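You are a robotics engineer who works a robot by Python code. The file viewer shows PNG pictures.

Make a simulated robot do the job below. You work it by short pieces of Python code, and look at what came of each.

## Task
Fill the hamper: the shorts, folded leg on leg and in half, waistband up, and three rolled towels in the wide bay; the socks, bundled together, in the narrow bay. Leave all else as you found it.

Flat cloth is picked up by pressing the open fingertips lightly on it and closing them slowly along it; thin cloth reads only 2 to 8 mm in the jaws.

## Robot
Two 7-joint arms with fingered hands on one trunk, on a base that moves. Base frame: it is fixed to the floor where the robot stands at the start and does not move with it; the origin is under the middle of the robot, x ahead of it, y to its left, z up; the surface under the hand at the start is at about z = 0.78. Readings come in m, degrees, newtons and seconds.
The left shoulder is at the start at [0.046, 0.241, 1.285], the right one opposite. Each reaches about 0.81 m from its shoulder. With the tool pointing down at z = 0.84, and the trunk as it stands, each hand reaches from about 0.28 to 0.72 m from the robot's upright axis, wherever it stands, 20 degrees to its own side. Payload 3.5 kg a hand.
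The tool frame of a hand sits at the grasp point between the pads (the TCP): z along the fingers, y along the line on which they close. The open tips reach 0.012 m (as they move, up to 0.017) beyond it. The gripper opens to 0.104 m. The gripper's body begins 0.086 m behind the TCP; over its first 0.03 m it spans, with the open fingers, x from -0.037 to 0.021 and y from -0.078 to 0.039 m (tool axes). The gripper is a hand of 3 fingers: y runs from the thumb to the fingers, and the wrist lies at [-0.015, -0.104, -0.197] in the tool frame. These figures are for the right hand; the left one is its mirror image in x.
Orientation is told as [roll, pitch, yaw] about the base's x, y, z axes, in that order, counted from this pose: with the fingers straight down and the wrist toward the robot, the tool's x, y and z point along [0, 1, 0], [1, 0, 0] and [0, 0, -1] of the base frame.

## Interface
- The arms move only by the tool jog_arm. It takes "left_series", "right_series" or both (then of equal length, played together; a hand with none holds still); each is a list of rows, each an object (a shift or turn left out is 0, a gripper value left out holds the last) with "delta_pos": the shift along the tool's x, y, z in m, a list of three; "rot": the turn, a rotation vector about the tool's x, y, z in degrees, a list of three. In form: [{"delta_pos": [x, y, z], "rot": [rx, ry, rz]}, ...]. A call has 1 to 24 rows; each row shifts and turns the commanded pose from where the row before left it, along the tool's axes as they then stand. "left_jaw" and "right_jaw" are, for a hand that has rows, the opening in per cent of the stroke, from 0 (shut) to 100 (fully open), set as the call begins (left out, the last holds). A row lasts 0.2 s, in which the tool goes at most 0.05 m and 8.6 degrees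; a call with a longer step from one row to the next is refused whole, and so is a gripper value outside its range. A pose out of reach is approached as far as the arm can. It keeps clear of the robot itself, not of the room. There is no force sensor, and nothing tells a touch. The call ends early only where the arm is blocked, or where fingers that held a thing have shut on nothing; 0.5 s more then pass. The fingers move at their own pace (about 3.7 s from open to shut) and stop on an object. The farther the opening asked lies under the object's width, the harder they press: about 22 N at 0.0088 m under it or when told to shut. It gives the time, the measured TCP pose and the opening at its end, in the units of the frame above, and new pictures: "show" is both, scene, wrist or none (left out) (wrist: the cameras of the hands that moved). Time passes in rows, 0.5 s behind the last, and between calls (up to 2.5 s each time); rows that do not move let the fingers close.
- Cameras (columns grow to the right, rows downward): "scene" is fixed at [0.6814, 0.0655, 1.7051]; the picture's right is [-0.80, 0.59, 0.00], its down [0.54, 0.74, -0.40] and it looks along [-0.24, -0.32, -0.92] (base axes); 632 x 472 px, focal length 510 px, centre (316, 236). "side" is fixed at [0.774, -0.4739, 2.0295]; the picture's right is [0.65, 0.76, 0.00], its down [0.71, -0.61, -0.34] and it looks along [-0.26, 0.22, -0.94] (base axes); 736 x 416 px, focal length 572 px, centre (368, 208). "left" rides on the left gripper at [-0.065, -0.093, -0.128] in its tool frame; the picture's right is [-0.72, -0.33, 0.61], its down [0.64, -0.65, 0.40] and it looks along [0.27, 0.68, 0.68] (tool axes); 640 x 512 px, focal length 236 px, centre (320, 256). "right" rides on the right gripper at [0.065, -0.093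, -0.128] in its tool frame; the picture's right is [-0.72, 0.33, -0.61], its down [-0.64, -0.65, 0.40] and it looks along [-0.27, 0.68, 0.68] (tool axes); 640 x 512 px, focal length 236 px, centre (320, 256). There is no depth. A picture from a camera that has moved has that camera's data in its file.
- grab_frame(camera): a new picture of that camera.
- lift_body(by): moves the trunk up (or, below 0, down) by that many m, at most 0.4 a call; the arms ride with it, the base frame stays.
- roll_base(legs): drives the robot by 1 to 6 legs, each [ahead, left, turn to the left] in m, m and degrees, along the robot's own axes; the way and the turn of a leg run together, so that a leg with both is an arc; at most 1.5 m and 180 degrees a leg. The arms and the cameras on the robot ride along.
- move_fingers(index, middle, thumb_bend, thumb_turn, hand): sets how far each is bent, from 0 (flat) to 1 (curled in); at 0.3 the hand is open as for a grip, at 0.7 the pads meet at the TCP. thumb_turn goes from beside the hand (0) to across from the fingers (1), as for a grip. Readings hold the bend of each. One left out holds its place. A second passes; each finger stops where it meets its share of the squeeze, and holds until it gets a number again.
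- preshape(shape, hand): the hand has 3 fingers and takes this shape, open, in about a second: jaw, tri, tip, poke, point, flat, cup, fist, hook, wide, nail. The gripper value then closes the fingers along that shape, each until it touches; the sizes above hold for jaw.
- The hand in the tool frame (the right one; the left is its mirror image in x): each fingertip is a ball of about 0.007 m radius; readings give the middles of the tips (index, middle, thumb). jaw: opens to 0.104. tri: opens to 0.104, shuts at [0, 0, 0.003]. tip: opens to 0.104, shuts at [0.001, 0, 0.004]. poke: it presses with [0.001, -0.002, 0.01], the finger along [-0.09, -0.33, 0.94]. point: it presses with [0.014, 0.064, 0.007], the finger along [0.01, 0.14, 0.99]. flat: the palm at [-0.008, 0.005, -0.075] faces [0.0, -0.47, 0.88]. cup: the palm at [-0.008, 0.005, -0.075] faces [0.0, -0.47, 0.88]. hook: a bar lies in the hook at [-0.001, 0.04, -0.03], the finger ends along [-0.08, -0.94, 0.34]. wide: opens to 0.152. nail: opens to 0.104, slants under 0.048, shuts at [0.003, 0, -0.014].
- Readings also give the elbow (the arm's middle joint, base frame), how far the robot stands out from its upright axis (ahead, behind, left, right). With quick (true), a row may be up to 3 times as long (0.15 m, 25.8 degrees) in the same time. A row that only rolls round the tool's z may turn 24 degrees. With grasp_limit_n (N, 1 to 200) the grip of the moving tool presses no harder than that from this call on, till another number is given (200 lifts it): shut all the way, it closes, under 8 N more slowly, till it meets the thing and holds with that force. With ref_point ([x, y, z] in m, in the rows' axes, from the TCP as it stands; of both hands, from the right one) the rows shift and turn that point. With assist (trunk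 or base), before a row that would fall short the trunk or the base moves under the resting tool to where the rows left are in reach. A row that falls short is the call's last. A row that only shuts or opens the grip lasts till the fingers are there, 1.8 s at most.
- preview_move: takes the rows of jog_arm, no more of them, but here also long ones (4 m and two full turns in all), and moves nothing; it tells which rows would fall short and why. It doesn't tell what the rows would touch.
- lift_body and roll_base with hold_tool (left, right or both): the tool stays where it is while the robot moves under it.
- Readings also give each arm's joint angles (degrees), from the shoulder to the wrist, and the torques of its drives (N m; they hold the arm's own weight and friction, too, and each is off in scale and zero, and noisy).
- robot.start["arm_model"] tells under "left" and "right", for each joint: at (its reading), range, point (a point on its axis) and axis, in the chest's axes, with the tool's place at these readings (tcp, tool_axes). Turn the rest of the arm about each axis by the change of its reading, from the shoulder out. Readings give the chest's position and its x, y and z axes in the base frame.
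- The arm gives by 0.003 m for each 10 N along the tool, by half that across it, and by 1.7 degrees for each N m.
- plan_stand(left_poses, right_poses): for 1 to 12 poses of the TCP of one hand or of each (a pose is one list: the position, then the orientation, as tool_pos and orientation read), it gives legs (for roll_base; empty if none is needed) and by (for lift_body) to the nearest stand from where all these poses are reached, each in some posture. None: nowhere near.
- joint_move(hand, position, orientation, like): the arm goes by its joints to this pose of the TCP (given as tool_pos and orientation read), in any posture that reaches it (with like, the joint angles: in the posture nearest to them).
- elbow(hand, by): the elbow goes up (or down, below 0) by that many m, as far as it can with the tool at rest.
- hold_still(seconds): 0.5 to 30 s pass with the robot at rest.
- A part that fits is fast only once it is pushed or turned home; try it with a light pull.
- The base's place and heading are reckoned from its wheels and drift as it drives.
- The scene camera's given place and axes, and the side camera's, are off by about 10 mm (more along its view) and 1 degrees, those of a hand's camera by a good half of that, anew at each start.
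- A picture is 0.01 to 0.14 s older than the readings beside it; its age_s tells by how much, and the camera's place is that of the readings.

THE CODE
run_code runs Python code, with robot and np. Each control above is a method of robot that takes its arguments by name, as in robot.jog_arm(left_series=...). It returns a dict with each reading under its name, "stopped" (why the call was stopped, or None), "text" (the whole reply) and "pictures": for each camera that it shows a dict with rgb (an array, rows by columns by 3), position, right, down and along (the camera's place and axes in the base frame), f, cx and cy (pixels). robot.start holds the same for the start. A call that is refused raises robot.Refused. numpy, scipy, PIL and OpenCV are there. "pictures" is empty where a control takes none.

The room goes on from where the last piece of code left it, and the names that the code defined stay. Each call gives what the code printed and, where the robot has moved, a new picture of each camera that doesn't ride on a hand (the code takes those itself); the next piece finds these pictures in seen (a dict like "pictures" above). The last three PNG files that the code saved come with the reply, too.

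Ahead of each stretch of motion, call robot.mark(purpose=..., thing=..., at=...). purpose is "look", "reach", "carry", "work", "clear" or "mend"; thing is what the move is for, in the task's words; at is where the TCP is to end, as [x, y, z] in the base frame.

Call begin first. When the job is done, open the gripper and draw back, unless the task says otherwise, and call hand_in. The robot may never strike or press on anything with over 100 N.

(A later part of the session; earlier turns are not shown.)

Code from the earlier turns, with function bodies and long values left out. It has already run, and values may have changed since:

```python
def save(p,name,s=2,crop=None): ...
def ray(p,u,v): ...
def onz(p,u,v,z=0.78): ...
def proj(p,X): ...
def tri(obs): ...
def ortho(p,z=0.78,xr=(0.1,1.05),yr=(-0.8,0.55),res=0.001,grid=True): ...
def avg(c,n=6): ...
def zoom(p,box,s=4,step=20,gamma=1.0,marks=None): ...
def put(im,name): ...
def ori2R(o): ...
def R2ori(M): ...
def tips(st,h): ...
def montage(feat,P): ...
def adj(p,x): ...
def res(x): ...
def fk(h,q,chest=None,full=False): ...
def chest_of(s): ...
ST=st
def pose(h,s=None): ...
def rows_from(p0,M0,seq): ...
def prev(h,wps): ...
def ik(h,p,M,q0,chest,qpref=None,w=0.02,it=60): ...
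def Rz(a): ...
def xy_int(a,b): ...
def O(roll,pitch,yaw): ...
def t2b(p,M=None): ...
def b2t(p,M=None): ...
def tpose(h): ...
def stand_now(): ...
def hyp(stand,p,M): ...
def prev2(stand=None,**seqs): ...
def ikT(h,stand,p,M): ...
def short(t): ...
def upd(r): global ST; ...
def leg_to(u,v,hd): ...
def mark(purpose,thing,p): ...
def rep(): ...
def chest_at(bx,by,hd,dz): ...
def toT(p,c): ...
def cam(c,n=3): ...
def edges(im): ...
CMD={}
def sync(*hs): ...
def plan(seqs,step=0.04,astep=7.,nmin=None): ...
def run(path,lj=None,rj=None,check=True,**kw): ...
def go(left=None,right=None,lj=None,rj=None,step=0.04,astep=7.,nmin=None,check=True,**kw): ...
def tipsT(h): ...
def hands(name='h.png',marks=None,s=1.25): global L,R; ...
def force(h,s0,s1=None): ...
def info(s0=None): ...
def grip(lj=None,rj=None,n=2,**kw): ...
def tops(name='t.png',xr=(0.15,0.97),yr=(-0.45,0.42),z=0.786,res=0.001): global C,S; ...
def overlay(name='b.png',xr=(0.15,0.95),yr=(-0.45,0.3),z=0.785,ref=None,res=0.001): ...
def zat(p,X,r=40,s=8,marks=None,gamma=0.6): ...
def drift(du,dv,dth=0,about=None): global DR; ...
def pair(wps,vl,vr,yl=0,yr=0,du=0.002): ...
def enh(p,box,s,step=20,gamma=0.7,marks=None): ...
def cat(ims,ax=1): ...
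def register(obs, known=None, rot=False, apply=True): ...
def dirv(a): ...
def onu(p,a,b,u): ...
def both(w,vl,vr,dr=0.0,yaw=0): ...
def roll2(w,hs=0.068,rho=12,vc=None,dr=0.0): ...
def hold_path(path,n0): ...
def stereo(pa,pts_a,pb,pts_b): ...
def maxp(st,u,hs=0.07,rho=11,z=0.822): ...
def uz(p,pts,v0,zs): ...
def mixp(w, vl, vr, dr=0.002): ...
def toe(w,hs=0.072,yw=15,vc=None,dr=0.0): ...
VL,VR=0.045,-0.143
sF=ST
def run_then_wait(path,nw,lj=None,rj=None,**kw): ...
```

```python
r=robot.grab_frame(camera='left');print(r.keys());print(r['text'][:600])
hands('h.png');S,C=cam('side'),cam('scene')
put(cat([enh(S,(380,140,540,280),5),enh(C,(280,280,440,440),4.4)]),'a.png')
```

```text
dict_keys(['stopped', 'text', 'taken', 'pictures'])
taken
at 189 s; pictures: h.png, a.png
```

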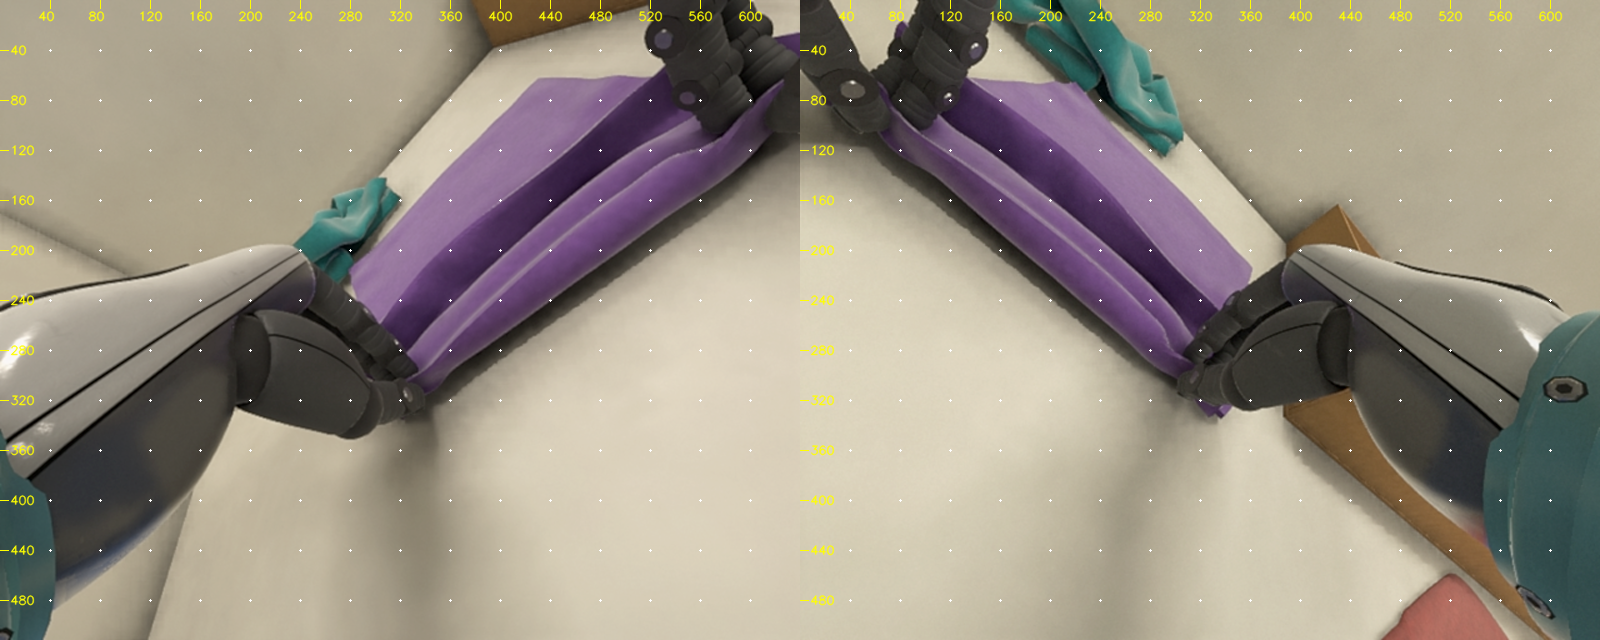

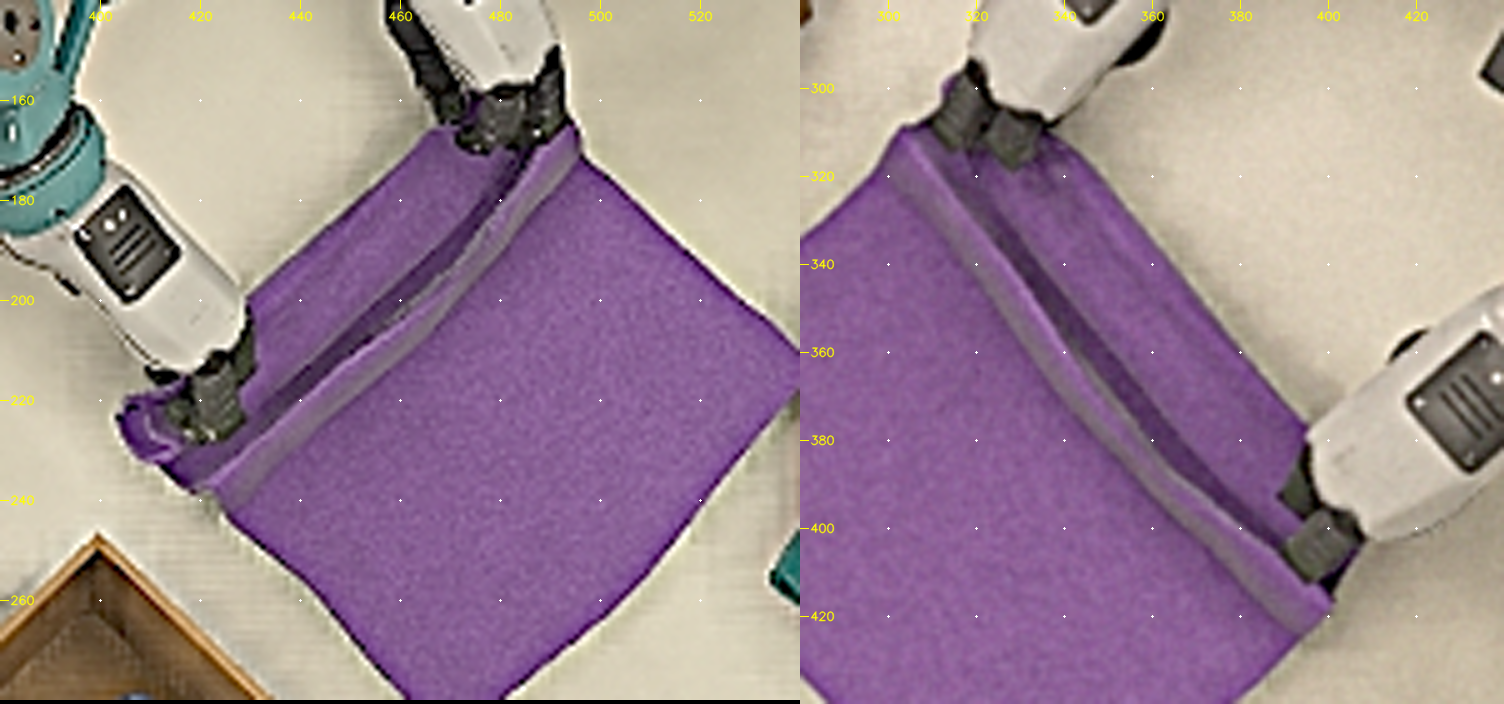

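```python
mark('mend','purple towel',[0.405,-0.05,0.812])
VL,VR=0.047,-0.145
go(**both([(0.512,0.801,-9),(0.46,0.803,-12),(0.405,0.806,-10)],VL,VR,dr=-0.002),step=[0.008,0.02,0.02])
info()
hands('h.png');tops('t.png',xr=(0.25,0.75),yr=(-0.3,0.2),res=0.0007)
```

```text
left err mm [-0.1 -0.4 -0.3] ang 0.3 gap 0.0017 at [0.4049 0.0466 0.8057]
right err mm [0.2 0.6 0.5] ang 0.2 gap 0.0017 at [ 0.4032 -0.1444  0.8065]
left tips [[-0.0021, 0.0096, 0.0041], [0.0107, 0.0106, 0.004], [0.0025, -0.0071, 0.0029]] bend [0.69, 0.68, 0.7, 1.0] tipz [0.7964 0.7966 0.7946] F 
right tips [[0.0077, 0.0111, 0.0043], [-0.011, 0.0097, 0.0018], [0.0023, -0.0032, 0.0032]] bend [0.67, 0.69, 0.7, 1.0] tipz [0.7972 0.7994 0.7958] F
at 191 s; pictures: scene, side, h.png, t.png
```

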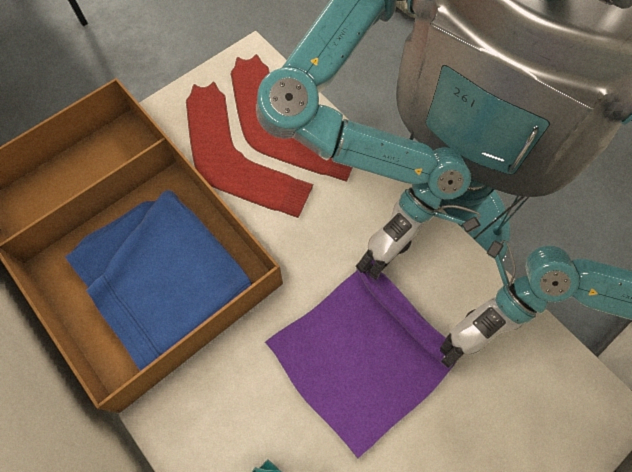

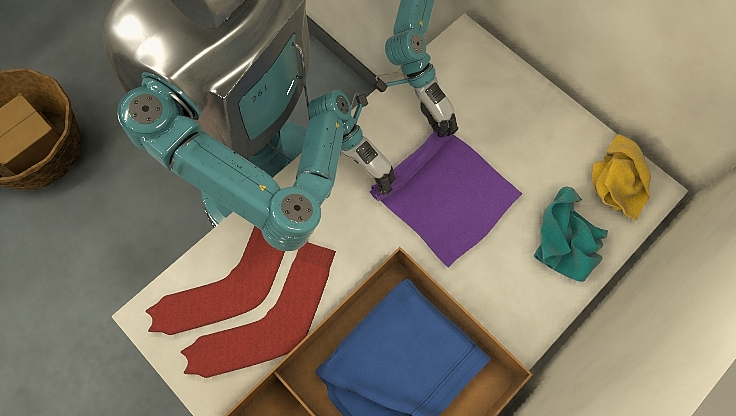

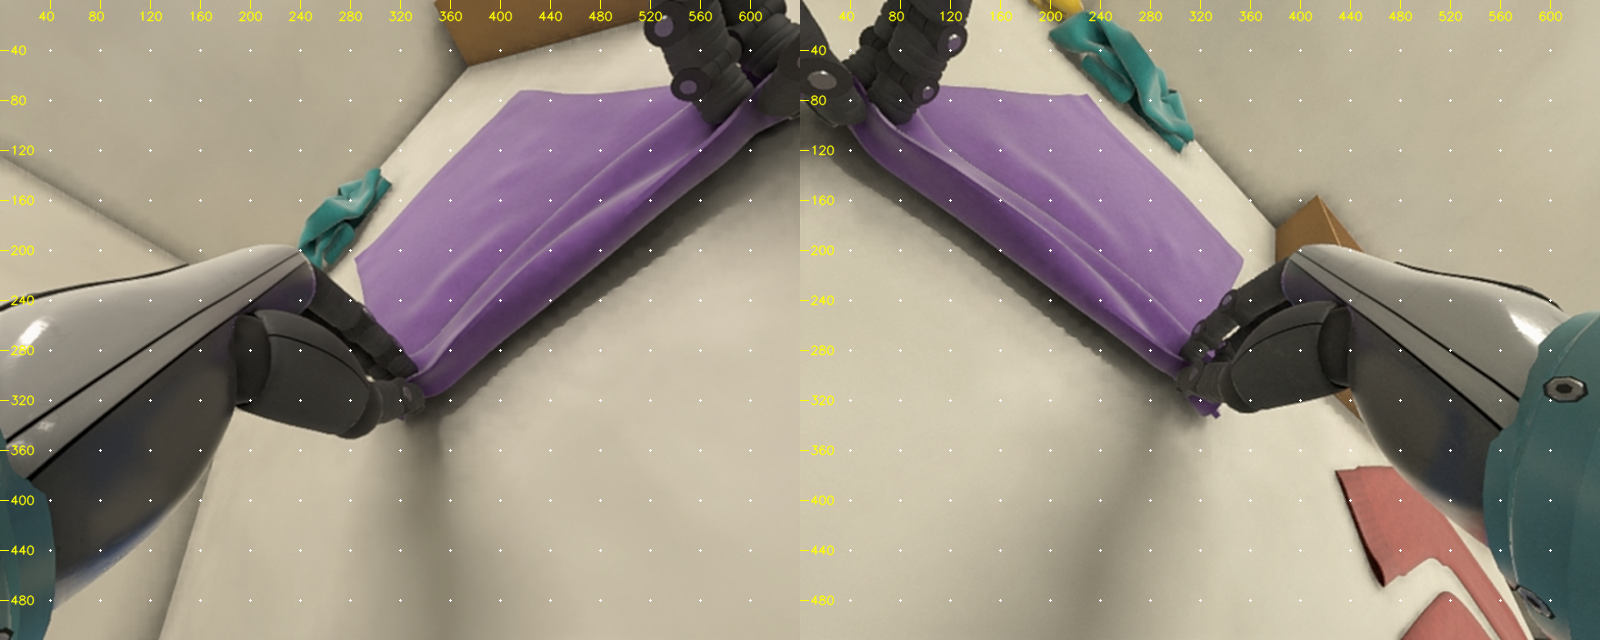

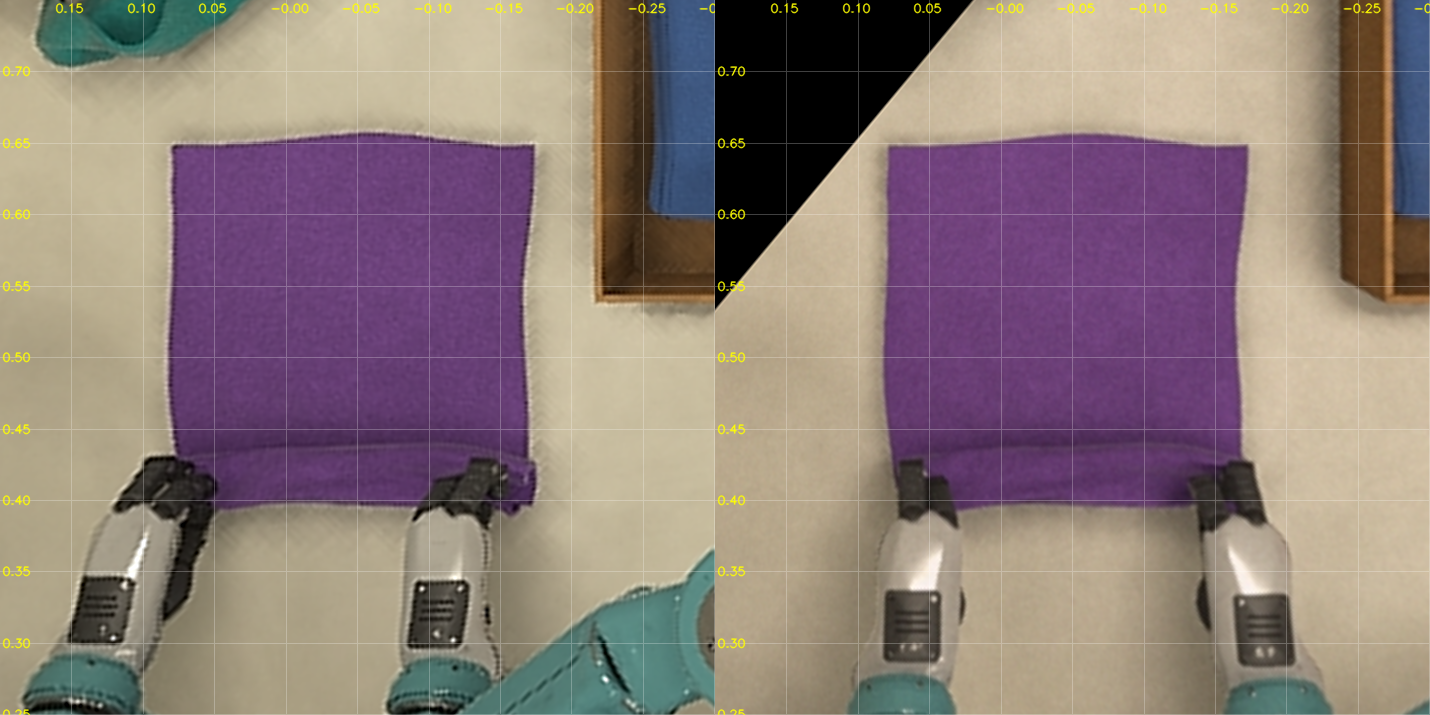

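```python
mark('work','purple towel',[0.478,-0.05,0.812])
sF=ST
go(**both([(0.41,0.820,5),(0.432,0.830,28),(0.46,0.824,44),(0.478,0.812,48)],VL,VR,dr=-0.002),step=0.012,astep=8)
info(sF)
hands('h.png');tops('t.png',xr=(0.25,0.75),yr=(-0.3,0.2),res=0.0007)
```

```text
left err mm [-0.2 -0.9  0.1] ang 0.2 gap 0.0014 at [0.4778 0.0461 0.8121]
right err mm [-0.1  0.7  0.2] ang 0.2 gap 0.0017 at [ 0.4759 -0.1443  0.8122]
left tips [[-0.0025, 0.0068, 0.0027], [0.0117, 0.0077, 0.0033], [0.003, -0.0071, 0.0029]] bend [0.7, 0.7, 0.7, 1.0] tipz [0.7982 0.7971 0.8085] F [-3.1  0.7 -8.9]
right tips [[0.0085, 0.0109, 0.0033], [-0.0104, 0.0089, 0.0018], [0.0023, -0.0032, 0.0032]] bend [0.68, 0.7, 0.7, 1.0] tipz [0.7949 0.7974 0.8054] F [-3.2 -0.9 -5.9]
at 194 s; pictures: scene, side, h.png, t.png
```

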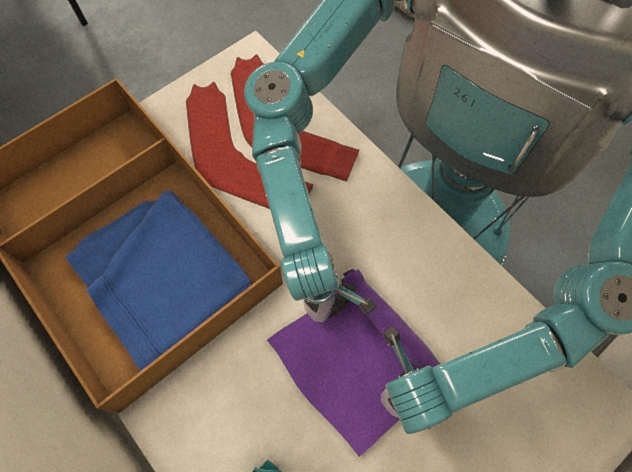

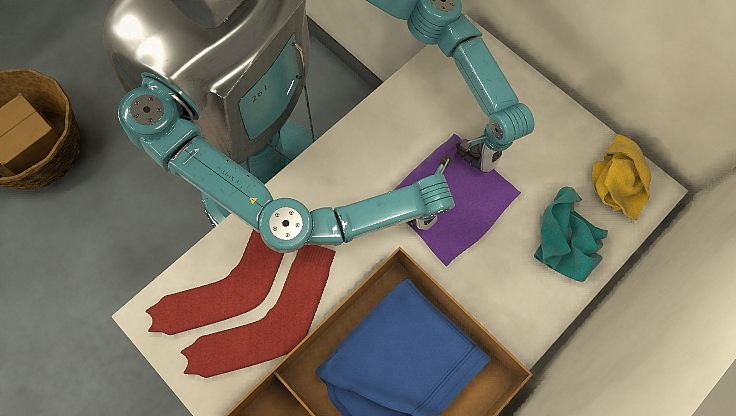

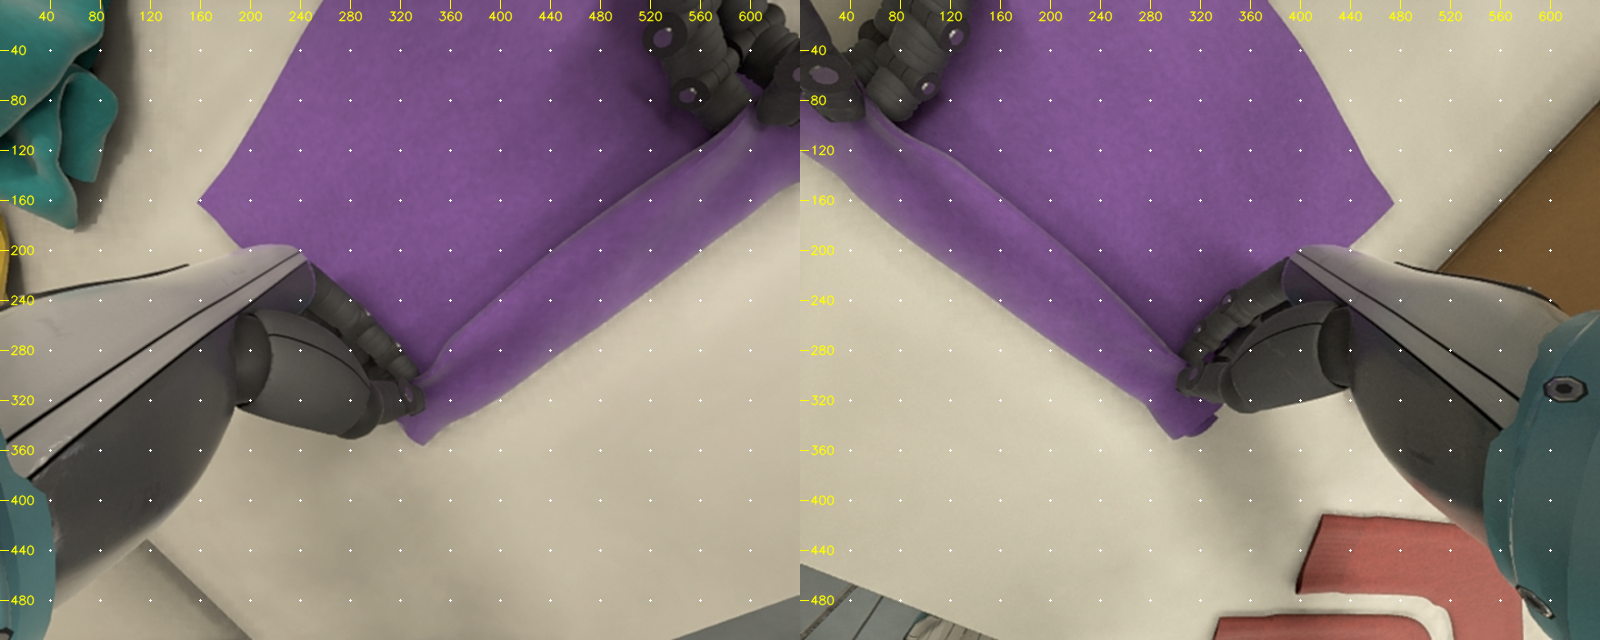

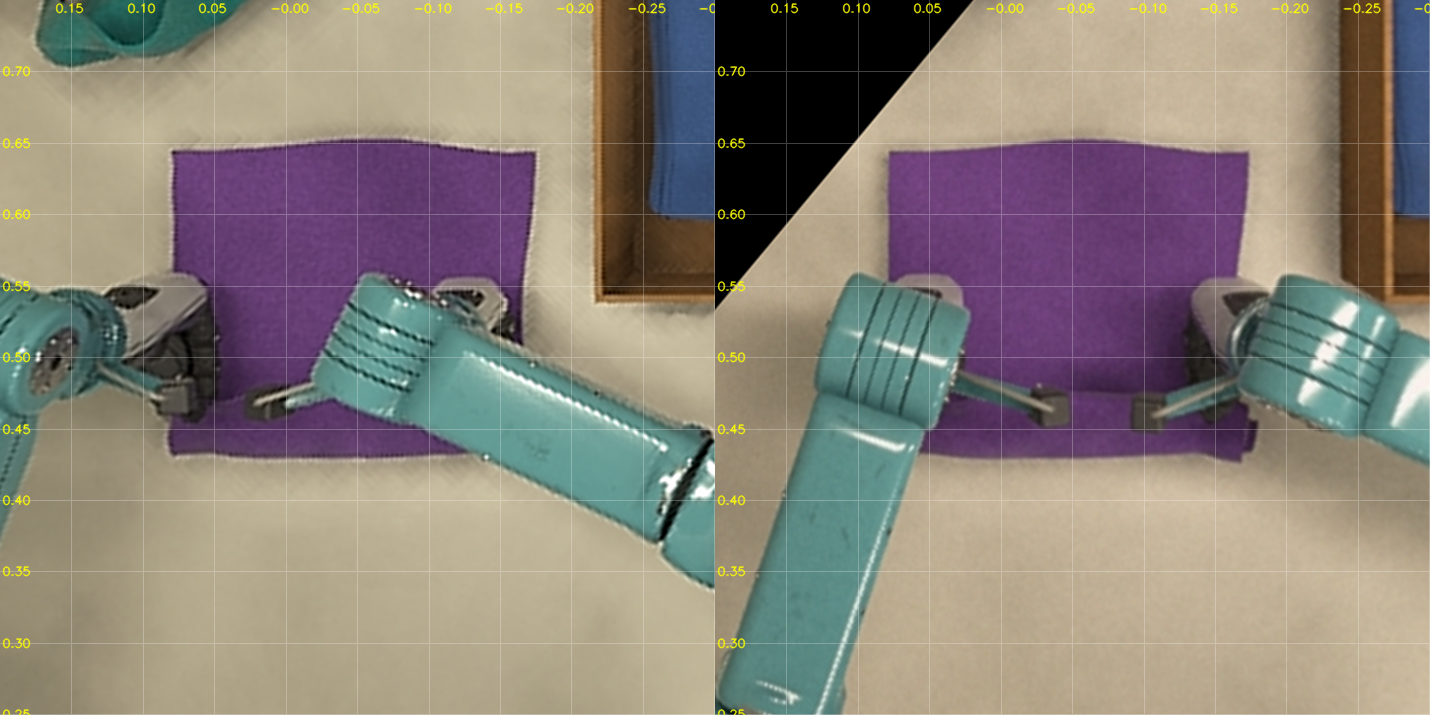

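```python
mark('work','purple towel',[0.44,-0.05,0.83])
def release_back(u0,z0,p0,u1,z1=0.83,p1=-14,jaw=38,dr=-0.002,vl=None,vr=None):
    vl=VL if vl is None else vl;vr=VR if vr is None else vr
    a=both([(u0+0.003,z0+0.009,p0-3),(u0+0.014,z0+0.024,p0-14),(u0+0.002,z0+0.034,p0-32)],VL,VR,dr=dr)
    b=both([(u1,z1,p1)],vl,vr,dr=dr)
    return go(left=a['left']+b['left'],right=a['right']+b['right'],lj=jaw,rj=jaw,step=[0.0035,0.009,0.02,0.03],astep=8)
release_back(0.478,0.812,48,0.44,vl=0.045,vr=-0.143)
hands('h.png');tops('t.png',xr=(0.25,0.75),yr=(-0.3,0.2),res=0.0007)
```

```text
left err mm [ 0.3 -0.2  0.1] ang 0.3 gap 0.0407 at [0.4403 0.0448 0.8301]
right err mm [ 0.4 -0.  -0.3] ang 0.2 gap 0.0396 at [ 0.4384 -0.143   0.8297]
at 196 s; pictures: scene, side, h.png, t.png
```

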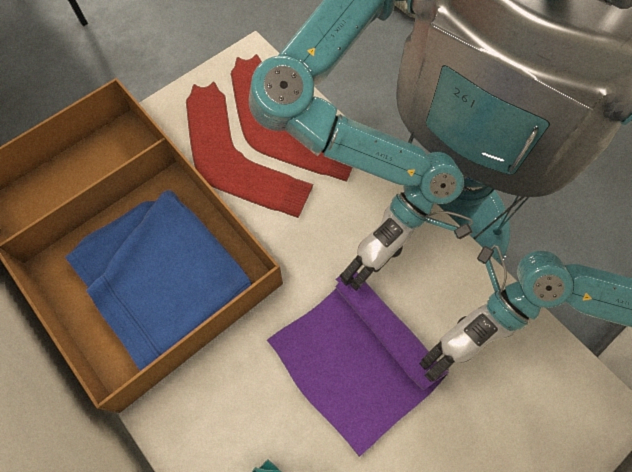

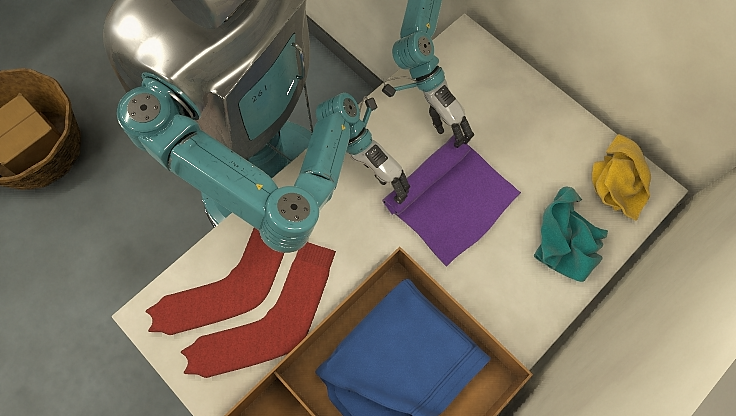

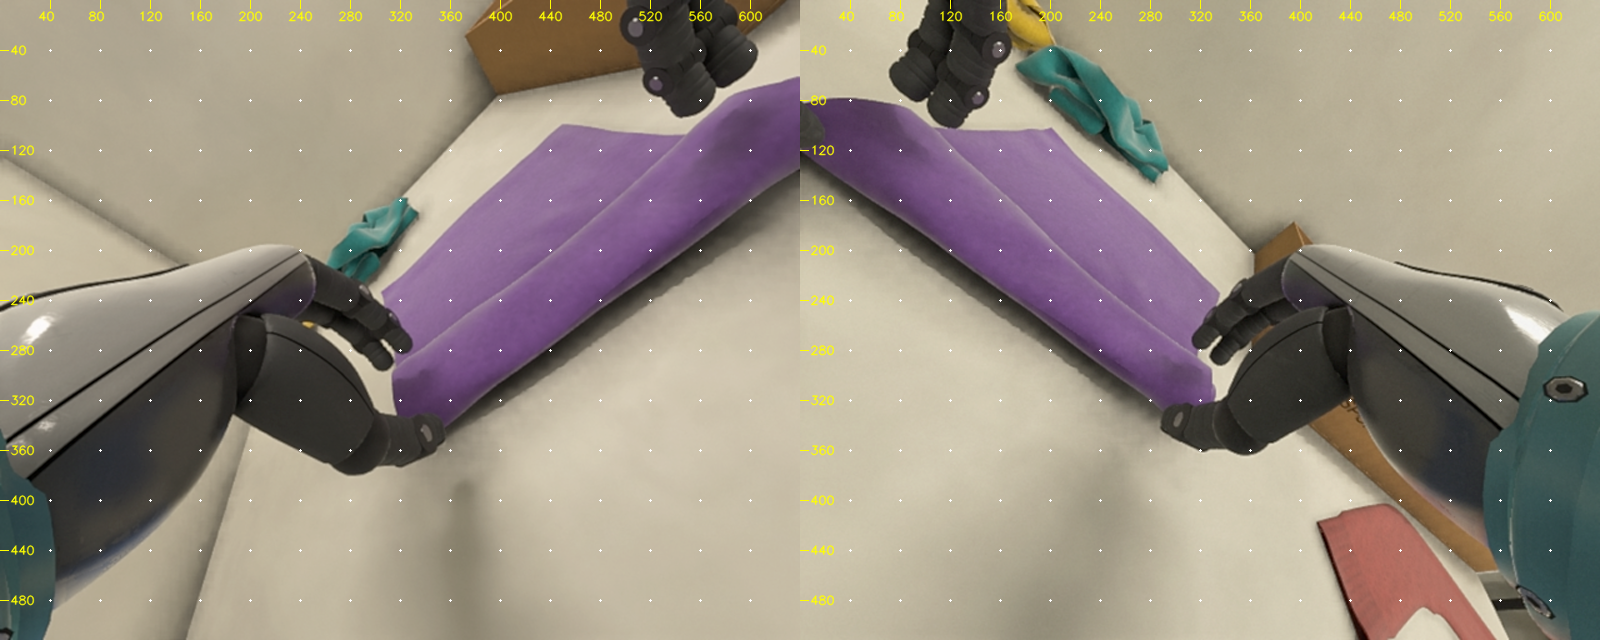

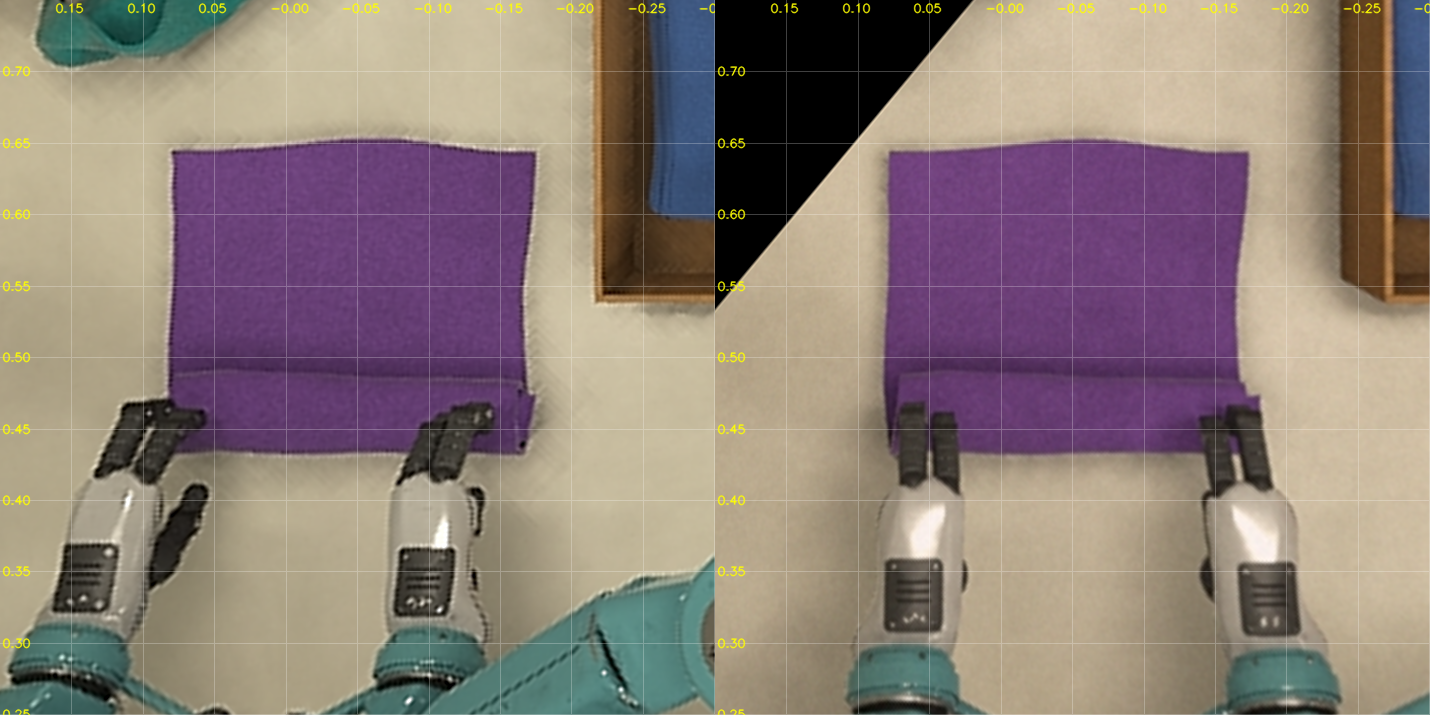

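```python
def pinch_rear(un,dr=0.0,d=0.009,p=-10,z=0.7938,vl=0.045,vr=-0.143):
    global sF
    sF=ST
    go(**both([(un+d,0.806,p-1),(un+d,z,p)],vl,vr,dr=dr),step=[0.02,0.007]);info(sF)
    grip(0,0,n=1);info(sF)
mark('work','purple towel',[0.445,-0.05,0.794])
pinch_rear(0.436)
hands('h.png')
```

```text
left err mm [ 0.3 -0.2  3.6] ang 0.5 gap 0.0403 at [0.4453 0.0448 0.7974]
right err mm [0.3 0.1 4. ] ang 0.8 gap 0.0396 at [ 0.4453 -0.1429  0.7978]
left tips [[-0.0059, 0.0269, 0.004], [0.0114, 0.0265, 0.0026], [0.0006, -0.0281, 0.0035]] bend [0.55, 0.56, 0.54, 1.0] tipz [0.7914 0.7927 0.7818] F [-0.5  0.9  6.2]
right tips [[0.0063, 0.0255, 0.0034], [-0.0113, 0.0267, 0.0043], [0.0004, -0.0281, 0.0029]] bend [0.55, 0.55, 0.55, 1.0] tipz [0.7922 0.7916 0.7827] F [ 1.1 -0.3  6.6]
gaps 0.0104 0.0107 dt 3.0 z 0.7995 0.7991
left tips [[-0.0045, 0.0106, 0.0039], [0.0109, 0.0126, 0.0031], [-0.001, -0.0073, 0.001]] bend [0.67, 0.66, 0.68, 1.0] tipz [0.7907 0.7918 0.7902] F [ 0.3 -1.3  9.1]
right tips [[0.0058, 0.017, 0.0043], [-0.0114, 0.0186, 0.0032], [-0.0009, -0.0028, 0.002]] bend [0.62, 0.62, 0.73, 1.0] tipz [0.7911 0.7925 0.7896] F [2.5 0.7 8.4]
at 200 s; pictures: scene, side, h.png
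```

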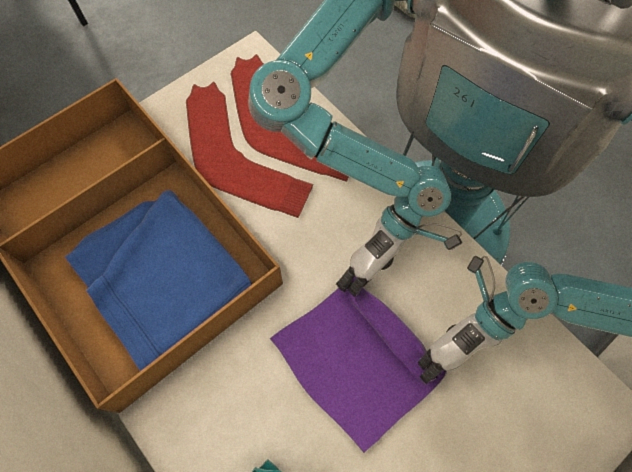

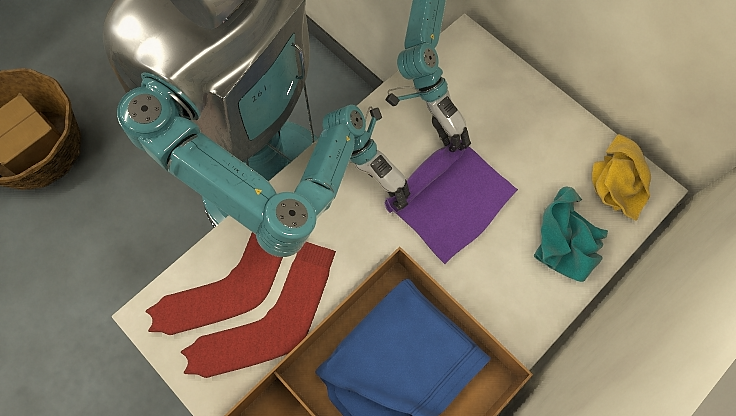

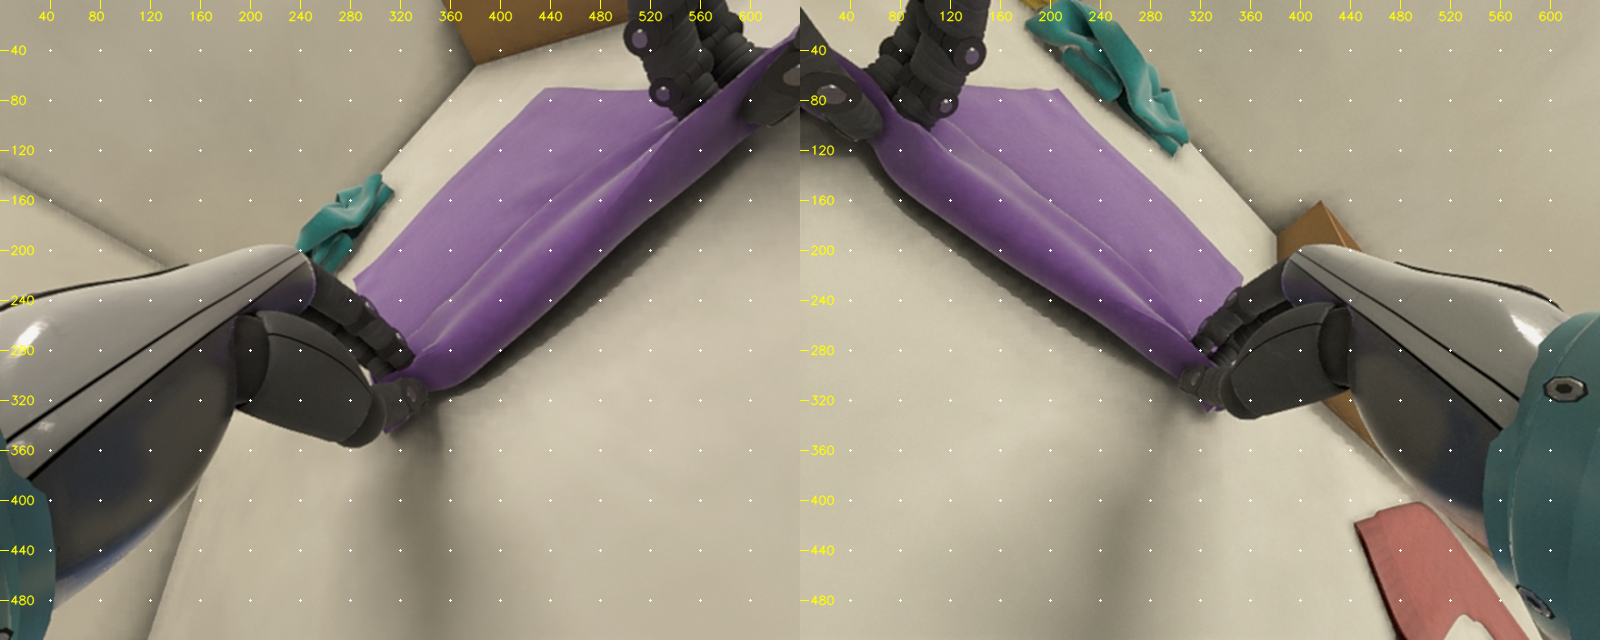

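```python
mark('work','purple towel',[0.47,-0.05,0.815])
sF=ST
go(**both([(0.437,0.807,-10),(0.41,0.816,-3),(0.414,0.826,10),(0.434,0.831,28),(0.456,0.826,43),(0.471,0.815,48)],VL,VR,dr=0.0),step=0.012,astep=8)
info(sF)
tops('a.png',xr=(0.3,0.7),yr=(-0.25,0.15),res=0.0006)
mark('work','purple towel',[0.44,-0.05,0.835])
release_back(0.471,0.815,48,0.438,z1=0.834,dr=0,vl=0.045,vr=-0.143)
hands('h.png');tops('t.png',xr=(0.3,0.7),yr=(-0.25,0.15),res=0.0006)
```

```text
left err mm [-0.3 -0.7 -0. ] ang 0.2 gap 0.0044 at [0.4707 0.0463 0.815 ]
right err mm [-0.4  0.2  0.4] ang 0.3 gap 0.0096 at [ 0.4706 -0.1448  0.8154]
left tips [[-0.0068, 0.0077, 0.0034], [0.0106, 0.0077, 0.0022], [-0.0007, -0.0091, 0.003]] bend [0.7, 0.7, 0.68, 1.0] tipz [0.8    0.8008 0.8128] F [ -8.2  -1.5 -13.3]
right tips [[0.0066, 0.0139, 0.0027], [-0.0105, 0.0156, 0.0021], [0.0013, -0.0054, 0.0025]] bend [0.65, 0.65, 0.71, 1.0] tipz [0.7962 0.7954 0.8108] F [ -6.7   3.9 -14.7]
left err mm [ 0.2 -0.2  0.3] ang 0.1 gap 0.0389 at [0.4382 0.0448 0.8343]
right err mm [ 0.1 -0.1 -0.2] ang 0.2 gap 0.0395 at [ 0.4381 -0.1431  0.8338]
at 206 s; pictures: scene, side, a.png, h.png, t.png
```

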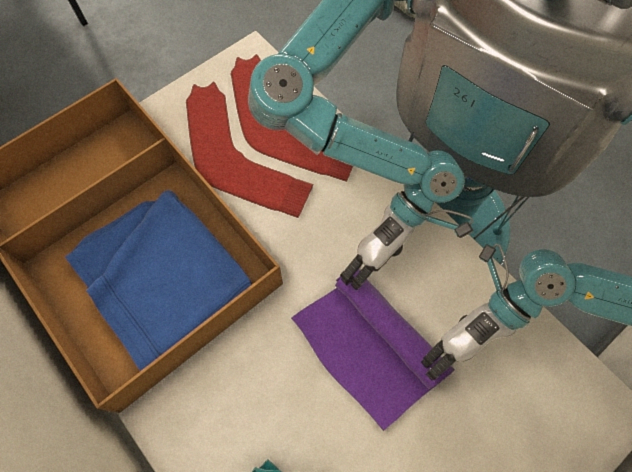

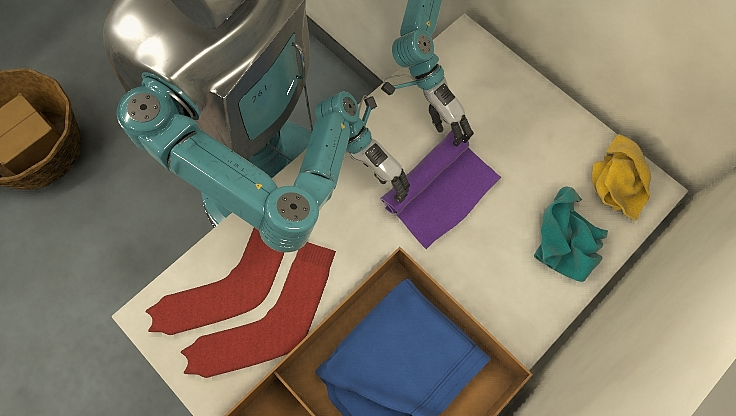

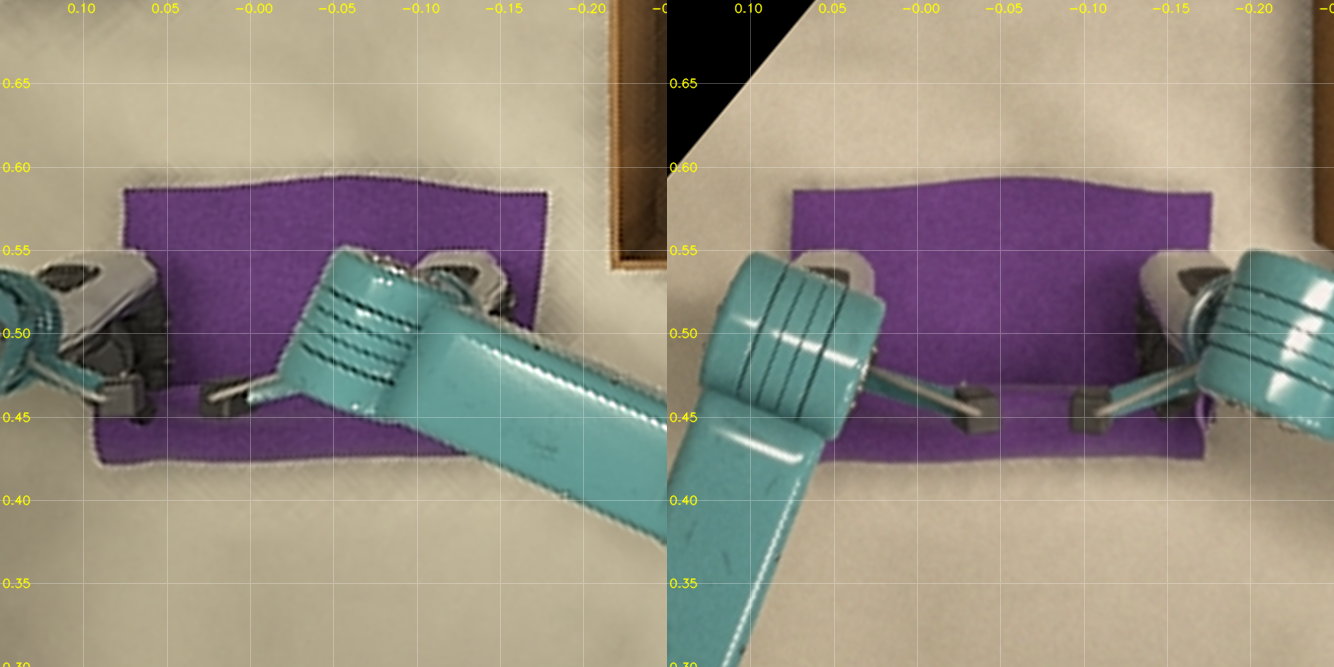

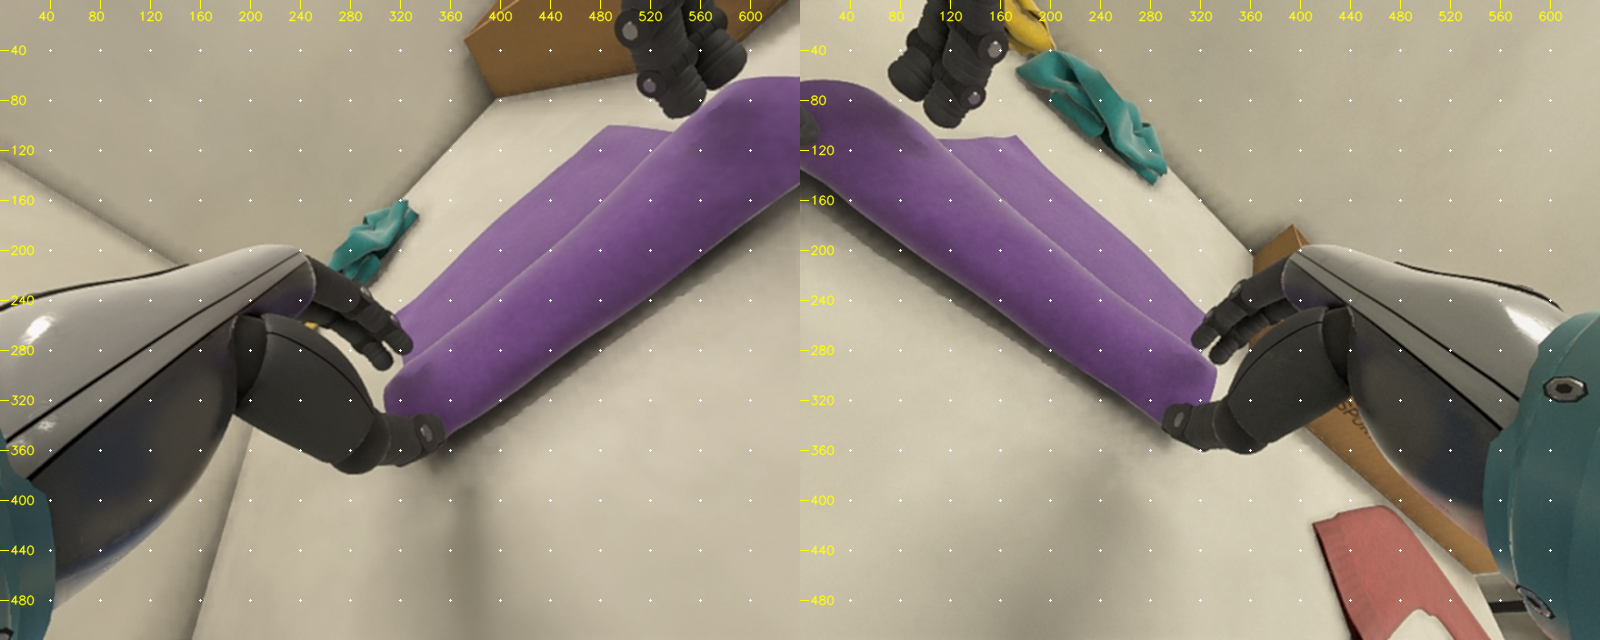

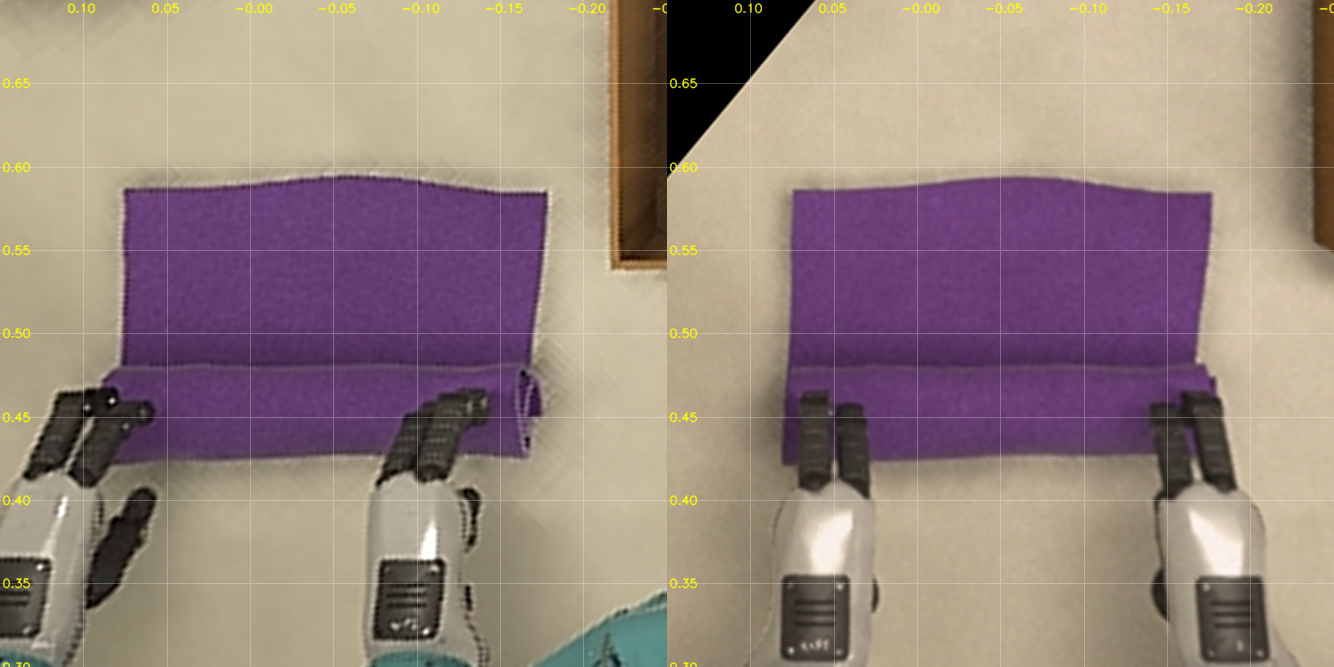

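```python
def flip(u,z1=0.816,back=0.035,pend=48,dr=0.0,L_=0.036):
    # u: TCP u at the pinch
    b=u-back;h=b+0.024
    w=[(u-0.008,0.808,-11),(b,0.817,-3),(b+0.004,0.827,10),(h,0.832,28),(h+0.022,0.827,pend-5),(h+L_,z1,pend)]
    r=go(**both(w,VL,VR,dr=dr),step=0.012,astep=8);return h+L_
mark('work','purple towel',[0.437,-0.045,0.794])
pinch_rear(0.427,dr=0.002,p=-13,z=0.7945,vl=0.05,vr=-0.138)
VL,VR=0.052,-0.140
hands('a.png')
if min(ST['left_finger_gap'],ST['right_finger_gap'])>0.002:
    mark('work','purple towel',[0.466,-0.045,0.817])
    ue=flip(0.436,0.817,back=0.03,dr=0.002);info()
    mark('work','purple towel',[0.435,-0.045,0.838])
    release_back(ue,0.817,48,0.433,z1=0.838,dr=0.002,vl=0.05,vr=-0.138)
hands('h.png');tops('t.png',xr=(0.3,0.7),yr=(-0.25,0.15),res=0.0006)
```

```text
left err mm [ 0.1 -0.5  4.4] ang 0.3 gap 0.04 at [0.4361 0.0495 0.7989]
right err mm [0.4 0.9 4.4] ang 0.7 gap 0.0403 at [ 0.4384 -0.1371  0.7989]
left tips [[-0.006, 0.0277, 0.003], [0.01, 0.027, 0.0039], [0.0, -0.0282, 0.004]] bend [0.54, 0.55, 0.55, 1.0] tipz [0.7954 0.7943 0.7815] F [0.3 0.9 7.7]
right tips [[0.0064, 0.0278, 0.0047], [-0.0105, 0.0265, 0.0037], [0.0, -0.0279, 0.0035]] bend [0.54, 0.54, 0.54, 1.0] tipz [0.7939 0.7946 0.7819] F [ 1.9 -0.2  6.9]
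gaps 0.0137 0.0146 dt 3.3 z 0.7999 0.7994
left tips [[-0.0057, 0.02, 0.0035], [0.0109, 0.0206, 0.0039], [-0.0011, -0.0018, 0.0006]] bend [0.6, 0.6, 0.73, 1.0] tipz [0.7942 0.794  0.7919] F [ 1.4 -0.   8.6]
right tips [[0.0064, 0.0258, 0.0041], [-0.0108, 0.025, 0.002], [0.0001, 0.0038, 0.0013]] bend [0.57, 0.57, 0.7, 1.0] tipz [0.7946 0.7964 0.7921] F [2.8 1.5 6.6]
left err mm [-0.7 -0.   0.3] ang 0.1 gap 0.0119 at [0.4653 0.052  0.8173]
right err mm [-0.7  0.6  0.6] ang 0.4 gap 0.008 at [ 0.4673 -0.1394  0.8176]
left tips [[-0.0065, 0.0171, 0.003], [0.0102, 0.0181, 0.0016], [-0.0009, -0.004, 0.0012]] bend [0.63, 0.63, 0.71, 1.0] tipz [0.7956 0.7958 0.8125] F 
right tips [[0.0054, 0.0216, 0.0027], [-0.0111, 0.0191, 0.0018], [0.0012, 0.0036, 0.0014]] bend [0.59, 0.61, 0.7, 1.0] tipz [0.7927 0.7951 0.807 ] F 
left err mm [-0.1 -0.  -0.2] ang 0.2 gap 0.0403 at [0.4329 0.05   0.8378]
right err mm [0.4 0.6 0.2] ang 0.2 gap 0.0394 at [ 0.4354 -0.1374  0.8382]
at 216 s; pictures: scene, side, a.png, h.png, t.png
```

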